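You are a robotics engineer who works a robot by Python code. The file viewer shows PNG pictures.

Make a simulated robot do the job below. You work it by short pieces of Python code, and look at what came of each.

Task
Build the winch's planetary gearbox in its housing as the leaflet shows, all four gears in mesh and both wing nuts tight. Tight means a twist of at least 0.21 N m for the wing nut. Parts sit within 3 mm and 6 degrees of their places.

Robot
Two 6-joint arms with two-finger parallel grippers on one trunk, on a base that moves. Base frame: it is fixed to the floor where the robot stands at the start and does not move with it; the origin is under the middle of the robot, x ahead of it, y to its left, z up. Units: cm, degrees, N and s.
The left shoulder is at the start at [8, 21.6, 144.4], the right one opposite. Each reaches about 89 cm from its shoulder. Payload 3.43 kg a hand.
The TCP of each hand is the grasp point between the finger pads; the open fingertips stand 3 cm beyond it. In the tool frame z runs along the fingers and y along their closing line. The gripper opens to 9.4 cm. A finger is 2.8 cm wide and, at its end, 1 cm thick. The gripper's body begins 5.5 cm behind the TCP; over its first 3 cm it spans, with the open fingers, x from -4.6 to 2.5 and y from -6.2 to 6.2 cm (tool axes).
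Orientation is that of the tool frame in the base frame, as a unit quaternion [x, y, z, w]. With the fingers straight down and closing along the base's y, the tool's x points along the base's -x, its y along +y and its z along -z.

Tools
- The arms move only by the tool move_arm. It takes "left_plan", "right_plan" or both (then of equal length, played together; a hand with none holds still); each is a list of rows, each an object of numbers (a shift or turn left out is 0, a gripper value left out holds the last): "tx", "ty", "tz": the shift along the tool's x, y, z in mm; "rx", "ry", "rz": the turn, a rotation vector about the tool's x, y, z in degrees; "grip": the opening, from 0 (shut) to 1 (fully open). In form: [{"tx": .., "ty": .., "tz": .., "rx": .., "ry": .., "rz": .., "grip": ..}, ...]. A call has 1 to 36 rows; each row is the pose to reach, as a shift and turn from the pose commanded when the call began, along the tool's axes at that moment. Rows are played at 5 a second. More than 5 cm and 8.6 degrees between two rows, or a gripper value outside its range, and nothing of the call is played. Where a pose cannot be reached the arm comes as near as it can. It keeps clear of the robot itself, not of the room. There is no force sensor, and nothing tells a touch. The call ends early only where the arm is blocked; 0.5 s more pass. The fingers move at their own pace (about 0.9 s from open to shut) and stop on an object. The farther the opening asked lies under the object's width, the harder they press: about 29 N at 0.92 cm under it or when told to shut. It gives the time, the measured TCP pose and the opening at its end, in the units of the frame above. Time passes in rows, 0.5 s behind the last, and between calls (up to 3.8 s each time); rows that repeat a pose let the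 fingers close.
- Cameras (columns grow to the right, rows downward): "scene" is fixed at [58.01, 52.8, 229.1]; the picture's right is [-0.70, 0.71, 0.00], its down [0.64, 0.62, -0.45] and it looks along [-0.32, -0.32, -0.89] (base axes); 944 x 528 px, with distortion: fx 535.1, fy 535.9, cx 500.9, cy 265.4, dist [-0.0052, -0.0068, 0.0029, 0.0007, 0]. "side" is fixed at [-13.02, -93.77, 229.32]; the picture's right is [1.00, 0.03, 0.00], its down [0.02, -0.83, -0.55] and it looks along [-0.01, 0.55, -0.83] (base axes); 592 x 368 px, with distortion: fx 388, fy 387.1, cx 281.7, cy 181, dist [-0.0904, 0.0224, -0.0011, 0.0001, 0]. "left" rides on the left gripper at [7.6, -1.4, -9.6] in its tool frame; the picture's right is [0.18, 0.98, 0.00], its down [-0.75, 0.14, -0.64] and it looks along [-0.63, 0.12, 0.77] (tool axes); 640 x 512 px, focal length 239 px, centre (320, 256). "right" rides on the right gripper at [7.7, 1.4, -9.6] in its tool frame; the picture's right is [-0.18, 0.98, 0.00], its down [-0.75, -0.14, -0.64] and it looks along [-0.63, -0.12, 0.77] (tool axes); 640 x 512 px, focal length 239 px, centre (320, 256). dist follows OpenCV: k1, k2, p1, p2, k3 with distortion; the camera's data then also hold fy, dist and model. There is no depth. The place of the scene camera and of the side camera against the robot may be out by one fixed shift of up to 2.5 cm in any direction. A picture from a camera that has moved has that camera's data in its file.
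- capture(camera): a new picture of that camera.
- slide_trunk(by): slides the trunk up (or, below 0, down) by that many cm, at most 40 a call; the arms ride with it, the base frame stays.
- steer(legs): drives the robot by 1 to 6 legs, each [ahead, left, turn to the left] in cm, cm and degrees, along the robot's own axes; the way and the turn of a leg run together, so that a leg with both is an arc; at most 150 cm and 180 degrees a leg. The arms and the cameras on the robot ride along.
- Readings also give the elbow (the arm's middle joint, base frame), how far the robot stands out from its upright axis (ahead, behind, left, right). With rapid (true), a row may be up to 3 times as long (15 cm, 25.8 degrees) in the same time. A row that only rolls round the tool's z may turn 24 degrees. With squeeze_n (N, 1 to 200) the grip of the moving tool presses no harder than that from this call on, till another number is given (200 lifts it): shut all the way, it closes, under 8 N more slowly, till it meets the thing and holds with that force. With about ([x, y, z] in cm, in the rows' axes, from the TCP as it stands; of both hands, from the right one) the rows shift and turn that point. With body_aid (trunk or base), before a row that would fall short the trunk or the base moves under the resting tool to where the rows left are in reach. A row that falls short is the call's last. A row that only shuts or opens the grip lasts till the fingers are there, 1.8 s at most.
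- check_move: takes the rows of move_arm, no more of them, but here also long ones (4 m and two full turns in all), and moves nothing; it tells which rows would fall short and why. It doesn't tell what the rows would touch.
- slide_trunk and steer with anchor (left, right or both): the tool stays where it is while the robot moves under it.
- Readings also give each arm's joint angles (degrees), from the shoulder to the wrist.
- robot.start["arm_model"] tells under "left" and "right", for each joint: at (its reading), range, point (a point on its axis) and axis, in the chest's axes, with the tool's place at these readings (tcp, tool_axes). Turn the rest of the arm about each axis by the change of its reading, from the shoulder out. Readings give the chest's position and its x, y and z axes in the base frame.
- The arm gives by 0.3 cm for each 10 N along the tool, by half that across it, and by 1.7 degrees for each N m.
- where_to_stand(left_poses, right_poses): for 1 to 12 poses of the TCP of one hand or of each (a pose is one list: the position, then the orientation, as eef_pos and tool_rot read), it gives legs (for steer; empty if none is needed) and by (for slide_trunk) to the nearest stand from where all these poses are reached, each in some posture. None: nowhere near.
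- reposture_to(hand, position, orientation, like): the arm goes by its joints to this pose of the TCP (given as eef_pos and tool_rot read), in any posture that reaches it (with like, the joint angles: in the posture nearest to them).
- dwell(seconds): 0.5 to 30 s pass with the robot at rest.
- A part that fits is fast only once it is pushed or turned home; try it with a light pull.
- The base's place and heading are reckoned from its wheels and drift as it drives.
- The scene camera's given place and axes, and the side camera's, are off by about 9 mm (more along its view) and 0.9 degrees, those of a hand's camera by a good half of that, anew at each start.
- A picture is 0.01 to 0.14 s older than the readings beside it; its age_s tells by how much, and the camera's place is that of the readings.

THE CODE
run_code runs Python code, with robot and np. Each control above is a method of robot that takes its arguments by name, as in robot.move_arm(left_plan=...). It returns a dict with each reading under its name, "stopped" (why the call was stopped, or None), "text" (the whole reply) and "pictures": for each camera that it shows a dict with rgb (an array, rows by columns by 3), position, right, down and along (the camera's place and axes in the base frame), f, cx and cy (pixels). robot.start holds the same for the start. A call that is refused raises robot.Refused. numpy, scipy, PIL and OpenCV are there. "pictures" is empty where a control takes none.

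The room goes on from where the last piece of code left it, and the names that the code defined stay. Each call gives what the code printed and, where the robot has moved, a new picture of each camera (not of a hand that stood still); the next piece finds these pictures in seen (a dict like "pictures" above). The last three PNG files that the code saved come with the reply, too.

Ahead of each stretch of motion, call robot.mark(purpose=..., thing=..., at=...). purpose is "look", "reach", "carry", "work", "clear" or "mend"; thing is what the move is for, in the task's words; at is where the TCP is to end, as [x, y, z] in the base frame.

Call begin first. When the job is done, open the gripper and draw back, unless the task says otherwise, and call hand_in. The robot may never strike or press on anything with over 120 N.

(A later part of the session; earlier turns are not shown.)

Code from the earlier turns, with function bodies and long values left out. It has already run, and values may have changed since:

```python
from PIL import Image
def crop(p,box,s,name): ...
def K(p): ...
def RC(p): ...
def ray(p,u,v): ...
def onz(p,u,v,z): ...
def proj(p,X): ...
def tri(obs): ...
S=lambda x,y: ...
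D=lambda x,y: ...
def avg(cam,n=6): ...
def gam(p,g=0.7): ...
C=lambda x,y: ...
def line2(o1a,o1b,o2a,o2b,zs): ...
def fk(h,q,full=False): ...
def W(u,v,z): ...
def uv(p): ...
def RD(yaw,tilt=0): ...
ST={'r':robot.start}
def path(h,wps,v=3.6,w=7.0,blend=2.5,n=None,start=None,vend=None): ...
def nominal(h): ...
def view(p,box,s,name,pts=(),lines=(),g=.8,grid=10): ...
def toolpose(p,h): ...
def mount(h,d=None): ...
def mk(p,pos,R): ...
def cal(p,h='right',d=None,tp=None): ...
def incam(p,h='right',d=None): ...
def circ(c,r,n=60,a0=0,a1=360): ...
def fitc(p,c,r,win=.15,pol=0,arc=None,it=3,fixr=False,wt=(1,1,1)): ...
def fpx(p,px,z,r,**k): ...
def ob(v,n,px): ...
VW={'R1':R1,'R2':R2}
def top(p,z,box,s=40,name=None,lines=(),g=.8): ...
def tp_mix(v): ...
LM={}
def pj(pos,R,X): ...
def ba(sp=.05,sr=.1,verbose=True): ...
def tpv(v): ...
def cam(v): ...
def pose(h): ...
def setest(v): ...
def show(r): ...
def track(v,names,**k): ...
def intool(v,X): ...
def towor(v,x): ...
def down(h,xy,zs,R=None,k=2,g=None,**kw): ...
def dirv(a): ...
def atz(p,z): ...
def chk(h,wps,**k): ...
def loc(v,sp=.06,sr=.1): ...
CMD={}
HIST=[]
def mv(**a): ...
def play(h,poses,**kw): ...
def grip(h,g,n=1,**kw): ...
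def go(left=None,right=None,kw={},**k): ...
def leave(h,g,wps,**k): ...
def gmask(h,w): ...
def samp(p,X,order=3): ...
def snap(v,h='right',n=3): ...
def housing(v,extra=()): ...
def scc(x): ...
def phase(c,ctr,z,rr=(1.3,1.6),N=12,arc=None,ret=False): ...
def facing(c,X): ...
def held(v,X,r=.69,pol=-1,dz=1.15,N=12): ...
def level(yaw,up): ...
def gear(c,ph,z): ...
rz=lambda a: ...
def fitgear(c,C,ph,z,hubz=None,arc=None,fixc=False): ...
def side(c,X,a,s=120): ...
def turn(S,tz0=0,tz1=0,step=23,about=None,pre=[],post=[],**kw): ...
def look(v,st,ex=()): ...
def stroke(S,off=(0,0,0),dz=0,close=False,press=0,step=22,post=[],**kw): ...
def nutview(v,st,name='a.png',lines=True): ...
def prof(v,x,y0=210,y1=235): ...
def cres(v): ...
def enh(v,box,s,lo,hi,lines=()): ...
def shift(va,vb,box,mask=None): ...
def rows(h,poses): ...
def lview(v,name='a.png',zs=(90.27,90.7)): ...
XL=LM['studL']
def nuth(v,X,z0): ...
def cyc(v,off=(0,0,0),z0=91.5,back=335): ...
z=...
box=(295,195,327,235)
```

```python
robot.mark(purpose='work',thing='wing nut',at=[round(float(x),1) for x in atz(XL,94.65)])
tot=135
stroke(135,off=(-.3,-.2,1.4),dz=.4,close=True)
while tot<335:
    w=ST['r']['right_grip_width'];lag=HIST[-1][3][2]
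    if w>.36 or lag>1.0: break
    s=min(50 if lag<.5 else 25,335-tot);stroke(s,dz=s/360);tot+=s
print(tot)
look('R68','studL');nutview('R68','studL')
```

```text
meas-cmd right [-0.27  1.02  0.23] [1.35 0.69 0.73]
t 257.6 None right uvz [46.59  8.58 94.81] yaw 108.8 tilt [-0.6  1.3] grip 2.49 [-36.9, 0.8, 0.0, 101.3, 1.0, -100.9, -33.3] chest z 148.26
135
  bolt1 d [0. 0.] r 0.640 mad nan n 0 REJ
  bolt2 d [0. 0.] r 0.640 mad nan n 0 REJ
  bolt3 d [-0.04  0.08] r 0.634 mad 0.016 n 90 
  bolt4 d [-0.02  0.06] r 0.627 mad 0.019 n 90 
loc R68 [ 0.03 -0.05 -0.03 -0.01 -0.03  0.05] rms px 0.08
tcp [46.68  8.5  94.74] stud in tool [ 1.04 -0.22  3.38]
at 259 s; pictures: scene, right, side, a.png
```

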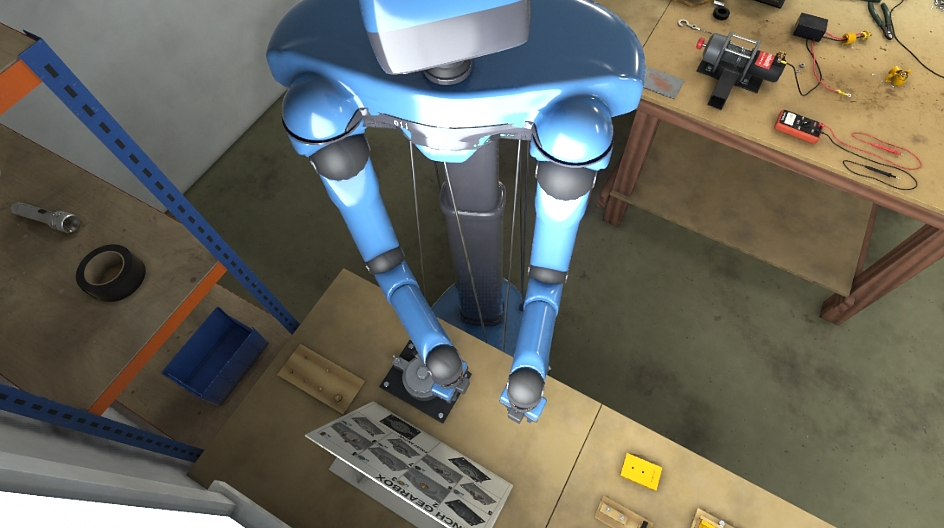

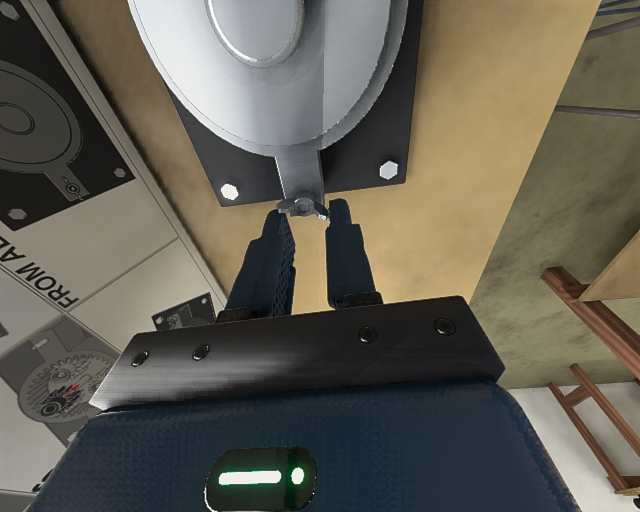

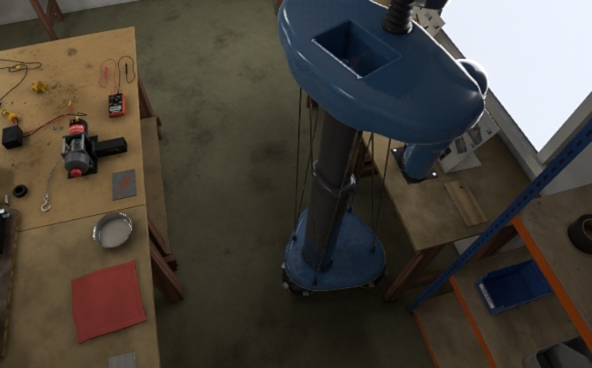

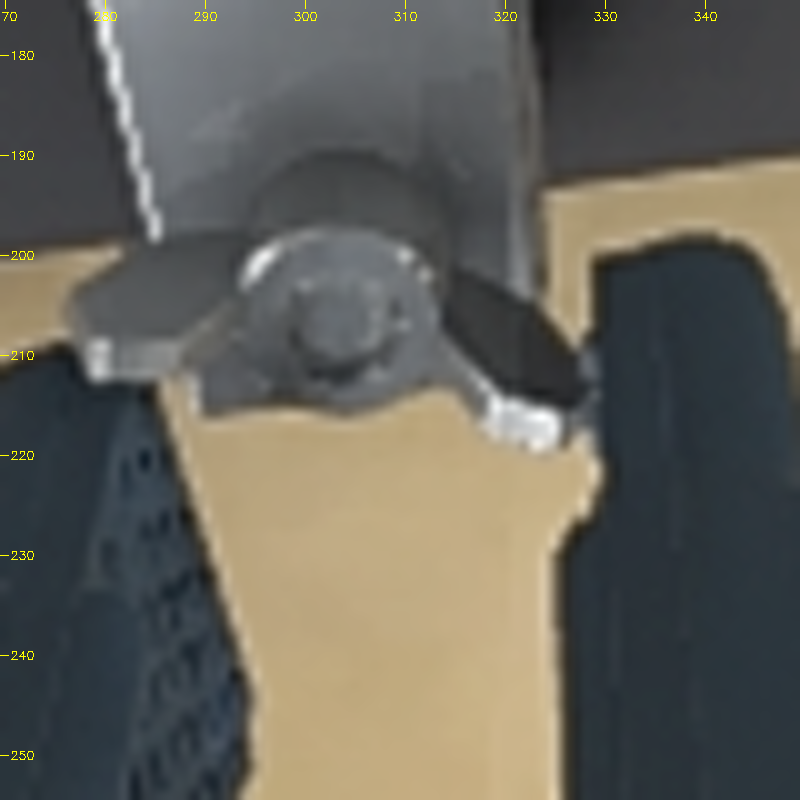

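```python
robot.mark(purpose='clear',thing='wing nut',at=[round(float(x),1) for x in tpv('R68')[0]])
b_={'tx':-8.5,'ty':1.8,'tz':-1.0}
mv(right_plan=[{'tx':-4,'ty':.9,'tz':-.5},{**b_,'grip':.3},{**b_,'grip':.47}])
look('R69','studL');nutview('R69','studL')
Image.fromarray(lview('L18')).save('b.png')
```

```text
meas-cmd right [0.01 0.05 0.09] [-0.17 -0.04 -0.25]
t 260.7 None right uvz [46.66  8.46 94.77] yaw 107.8 tilt [ 0.1 -0.2] grip 4.38 [-37.9, 1.6, 0.0, 100.3, -0.2, -102.1, -31.7] chest z 148.41
  bolt1 d [0. 0.] r 0.640 mad nan n 0 REJ
  bolt2 d [0. 0.] r 0.640 mad nan n 0 REJ
  bolt3 d [0.01 0.07] r 0.629 mad 0.016 n 90 
  bolt4 d [0.   0.03] r 0.627 mad 0.020 n 90 
loc R69 [ 0.   -0.04 -0.   -0.01 -0.02  0.06] rms px 0.10
tcp [46.69  8.36 94.76] stud in tool [ 0.81 -0.21  3.42]
  bolt3 d [-0.11  0.14] r 0.636 mad 0.021 n 90 
  bolt4 d [-0.08  0.08] r 0.642 mad 0.025 n 90 
loc L18 [ 0.09 -0.05  0.01 -0.06  0.01  0.08] rms px 0.19
at 261 s; pictures: scene, right, side, a.png, b.png
```

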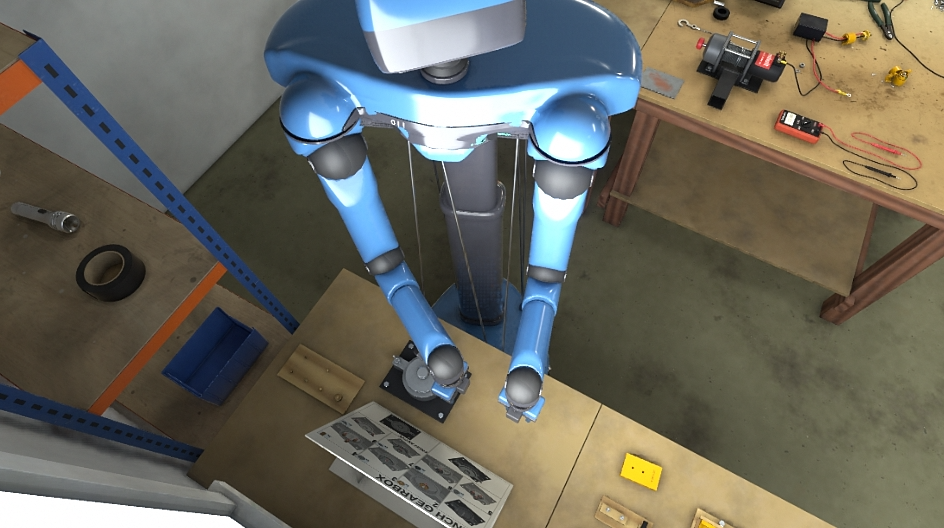

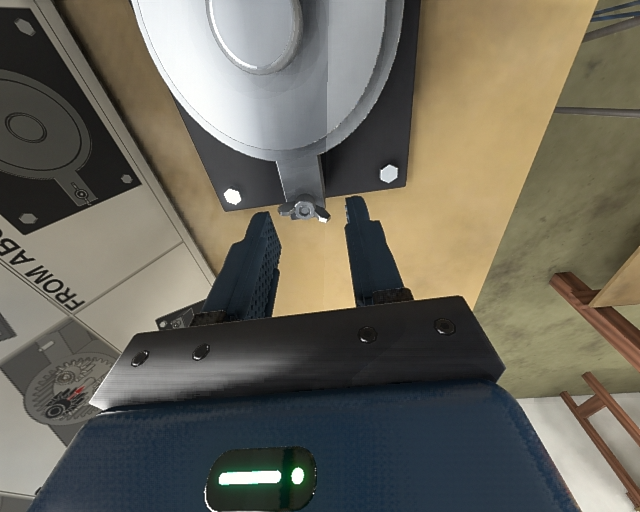

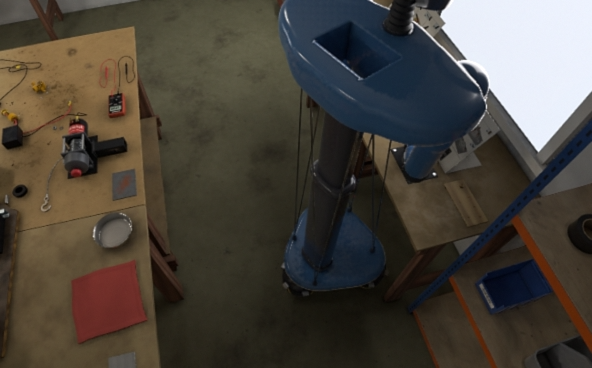

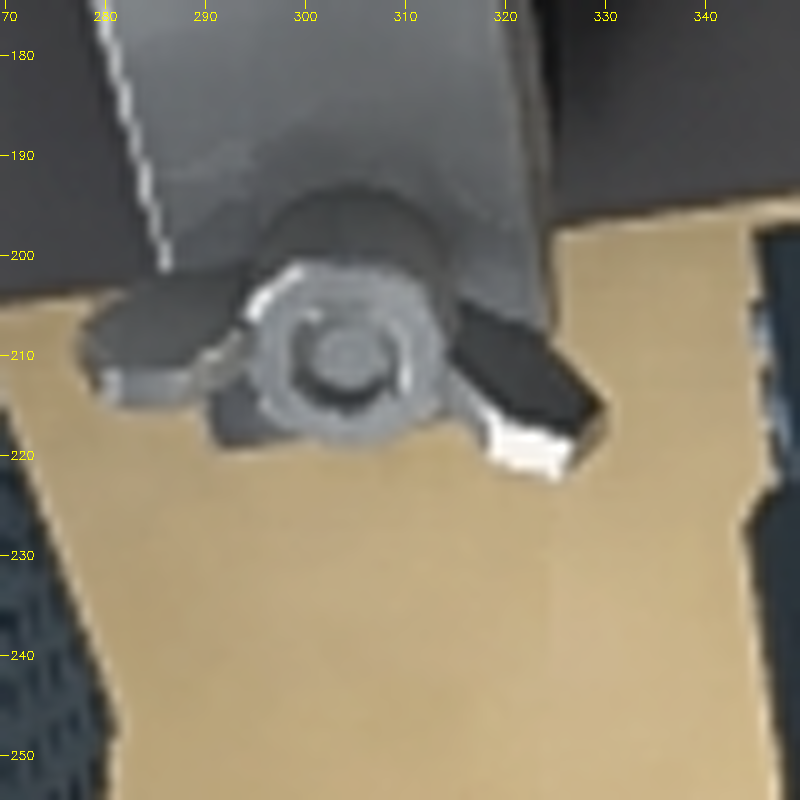

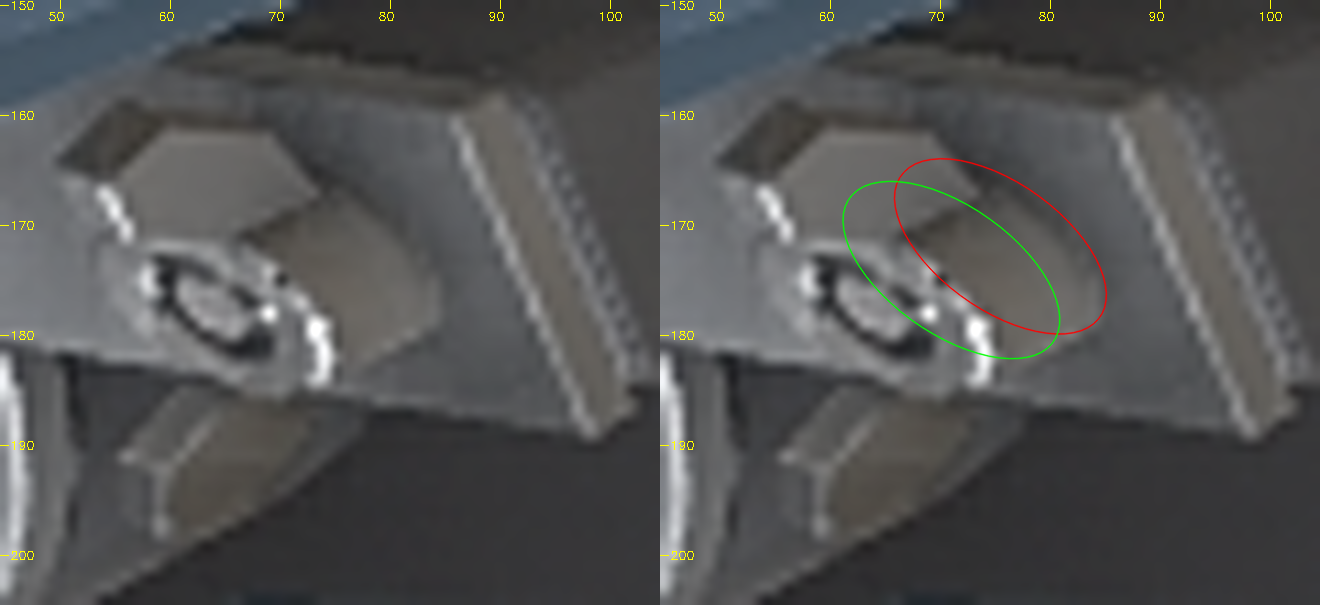

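```python
c=cam('R69');a=onz(c,280.5,213.5,92.0);b=onz(c,325.5,220.5,92.0);print('wing dir',np.degrees(np.arctan2(*(a-b)[1::-1])))
CMD.pop('right',None);p,R=pose('right')
end=W(44.5,-19,100.3)
robot.mark(purpose='clear',thing='gearbox',at=[round(float(x),1) for x in end])
go(right=[(atz(p,99.6),R,.6),(end,RD(25,0),1.0)])
look('R70','studR')
Image.fromarray(gam(VW['R70'],.8)).resize((1280,1024)).save('a.png')
snap('L19','left')
view(VW['L19'],(0,80,220,280),5,'b.png')
s=avg('scene',3);view(s,(260,320,560,450),4,'c.png',grid=0)
```

```text
wing dir -2.817810910574275
   meas-cmd right [-0.06 -0.17 -0.25] [ 0.36 -0.04  0.18]
t 264.3 None right uvz [ 44.44 -19.17 100.05] yaw 25.2 tilt [0.  0.4] grip 9.4 [8.0, -30.2, 0.0, 136.7, 0.2, -106.3, 5.2] chest z 148.41
  bolt1 d [-0.03 -0.02] r 0.625 mad 0.018 n 90 
  bolt2 d [0. 0.] r 0.640 mad nan n 0 REJ
  bolt3 d [-0.04 -0.06] r 0.642 mad 0.019 n 58 
  bolt4 d [ 0.01 -0.1 ] r 0.663 mad 0.029 n 59 
loc R70 [ 0.02  0.04 -0.01  0.05 -0.04  0.06] rms px 0.27
tcp [ 44.5  -19.11 100.09] stud in tool [-4.03  9.68  8.82]
at 264 s; pictures: scene, right, side, a.png, b.png, c.png
```

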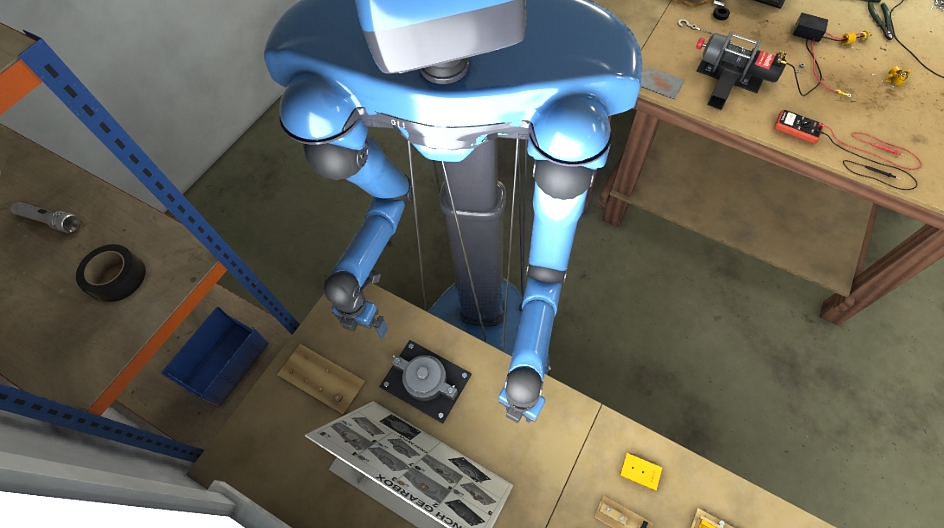

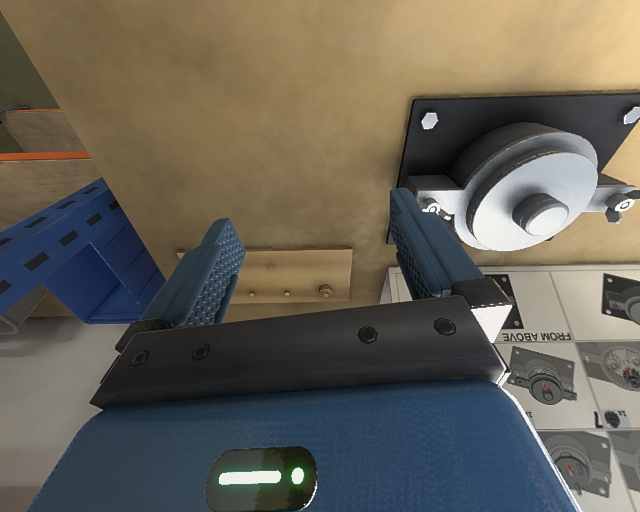

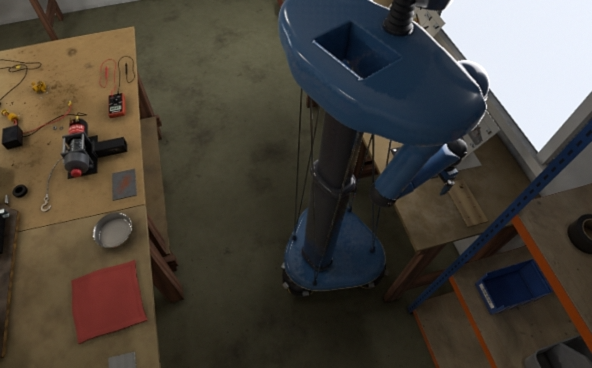

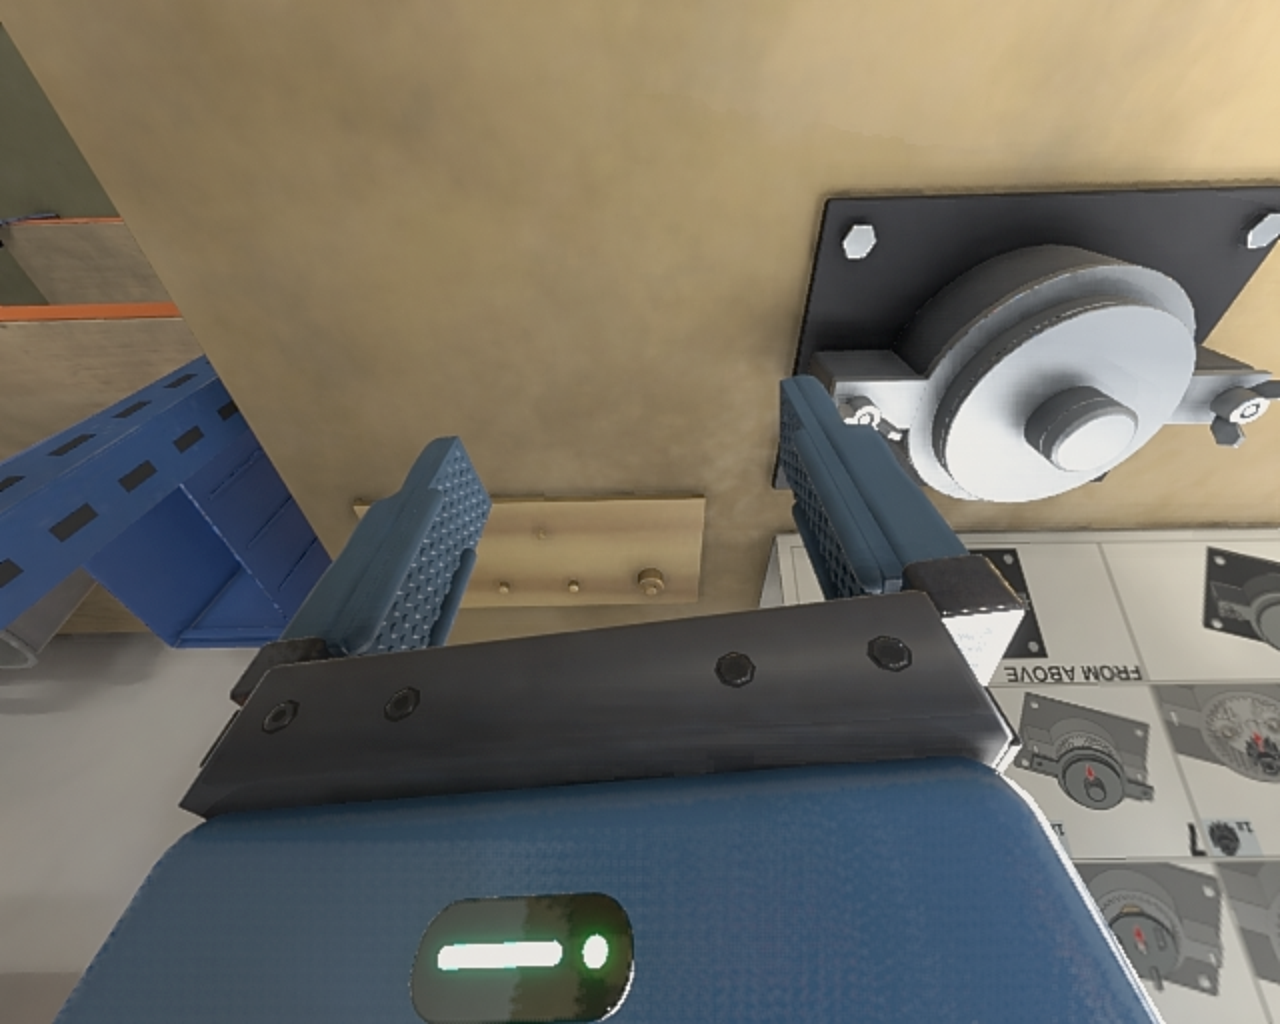

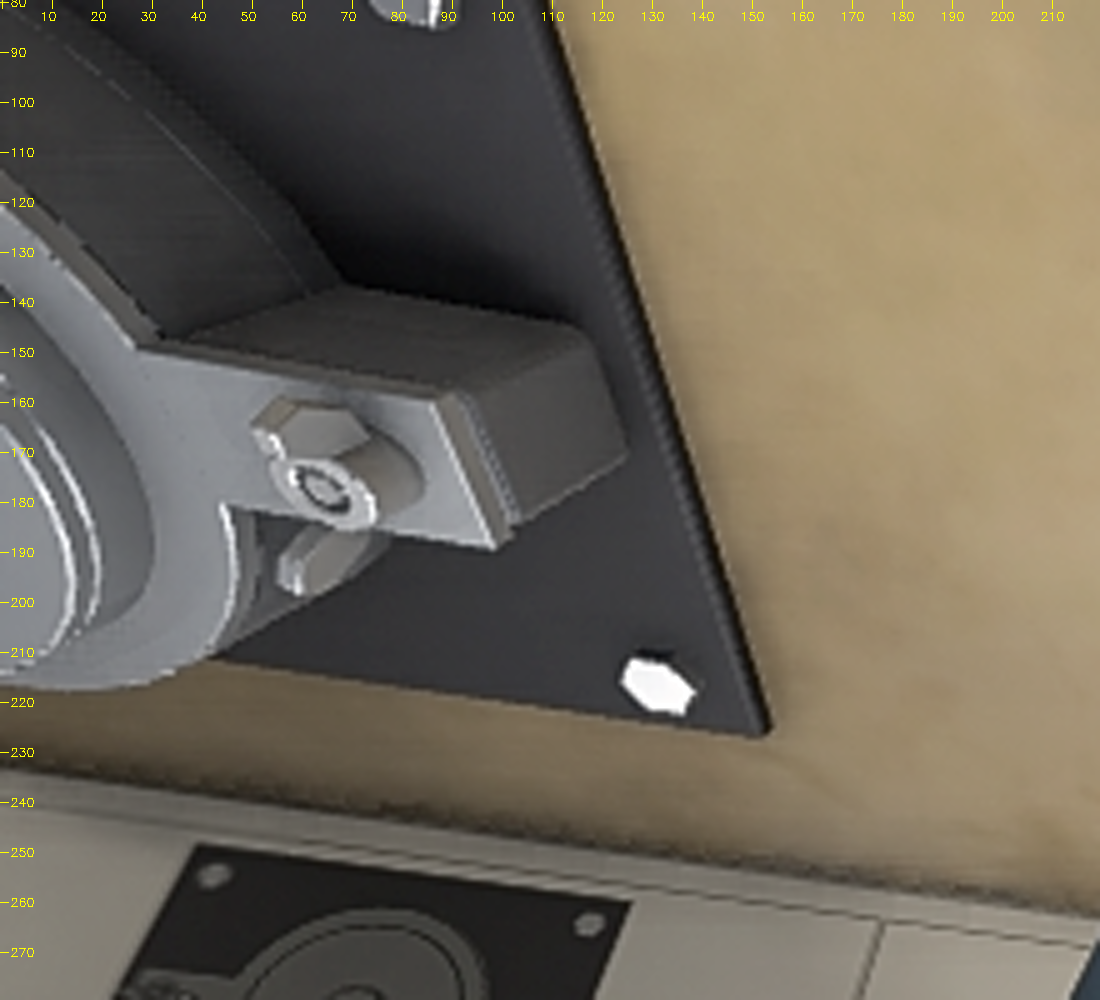

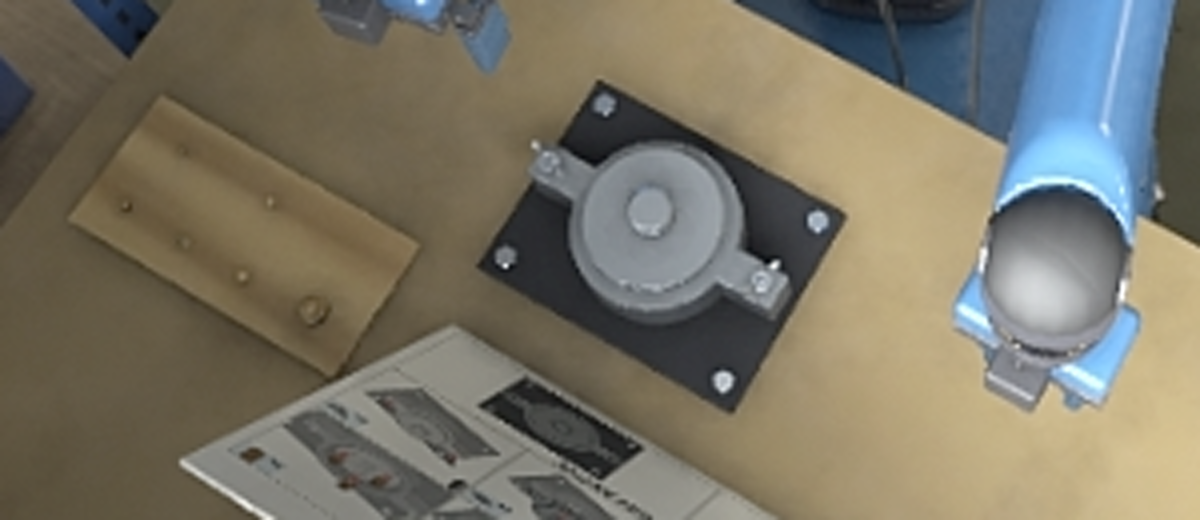

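```python
c=cam('R70');XR=LM['studR']
L=[proj(c,np.array([atz(XR,92.0)+k*1.5*dirv(85.5) for k in(-1,1)])),proj(c,circ(atz(XR,91.23),.62))]
A=view(VW['R70'],(405,180,465,235),10,None,lines=L)
s=avg('scene',3);B=view(s,(380,345,420,382),15,None,grid=0,lines=[proj(s,np.array([atz(XR,92.0)+k*1.5*dirv(85.5) for k in(-1,1)]))])[:550]
Image.fromarray(np.hstack([A,B])).save('a.png')
print('ear shift px',shift('L11','L19',(85,155,108,192)),'housing',shift('L11','L19',(120,205,156,230)))
print(ST['r']['left_grip_width'],ST['r']['right_grip_width'])
```

```text
ear shift px [0.2  0.05] housing [0.09 0.02]
4.26 9.4
at 264 s; pictures: a.png
```

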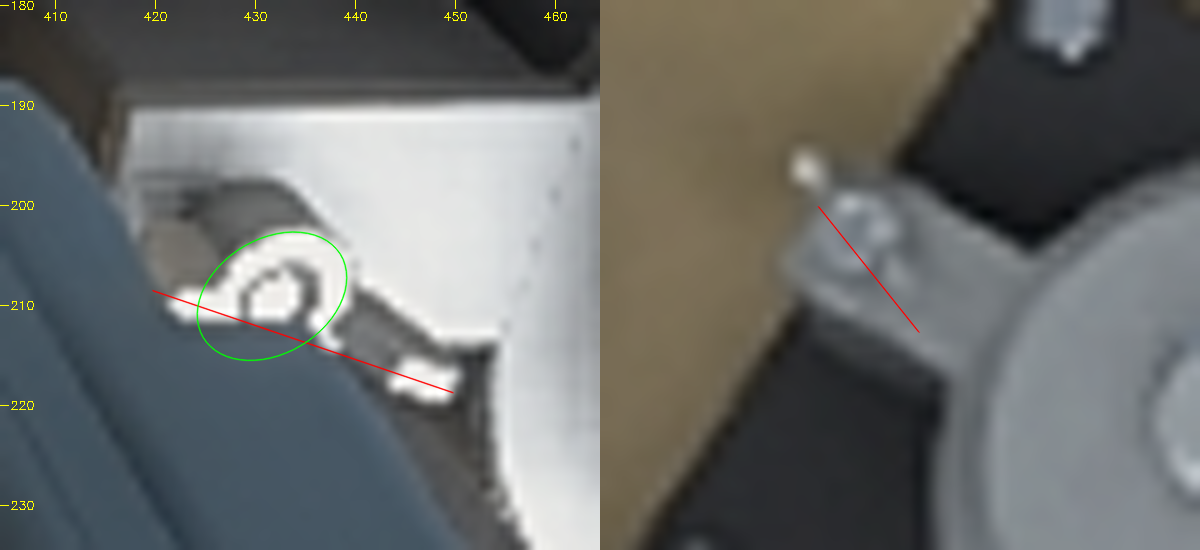

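Request:
hand_in()

```text
Handed in.
```

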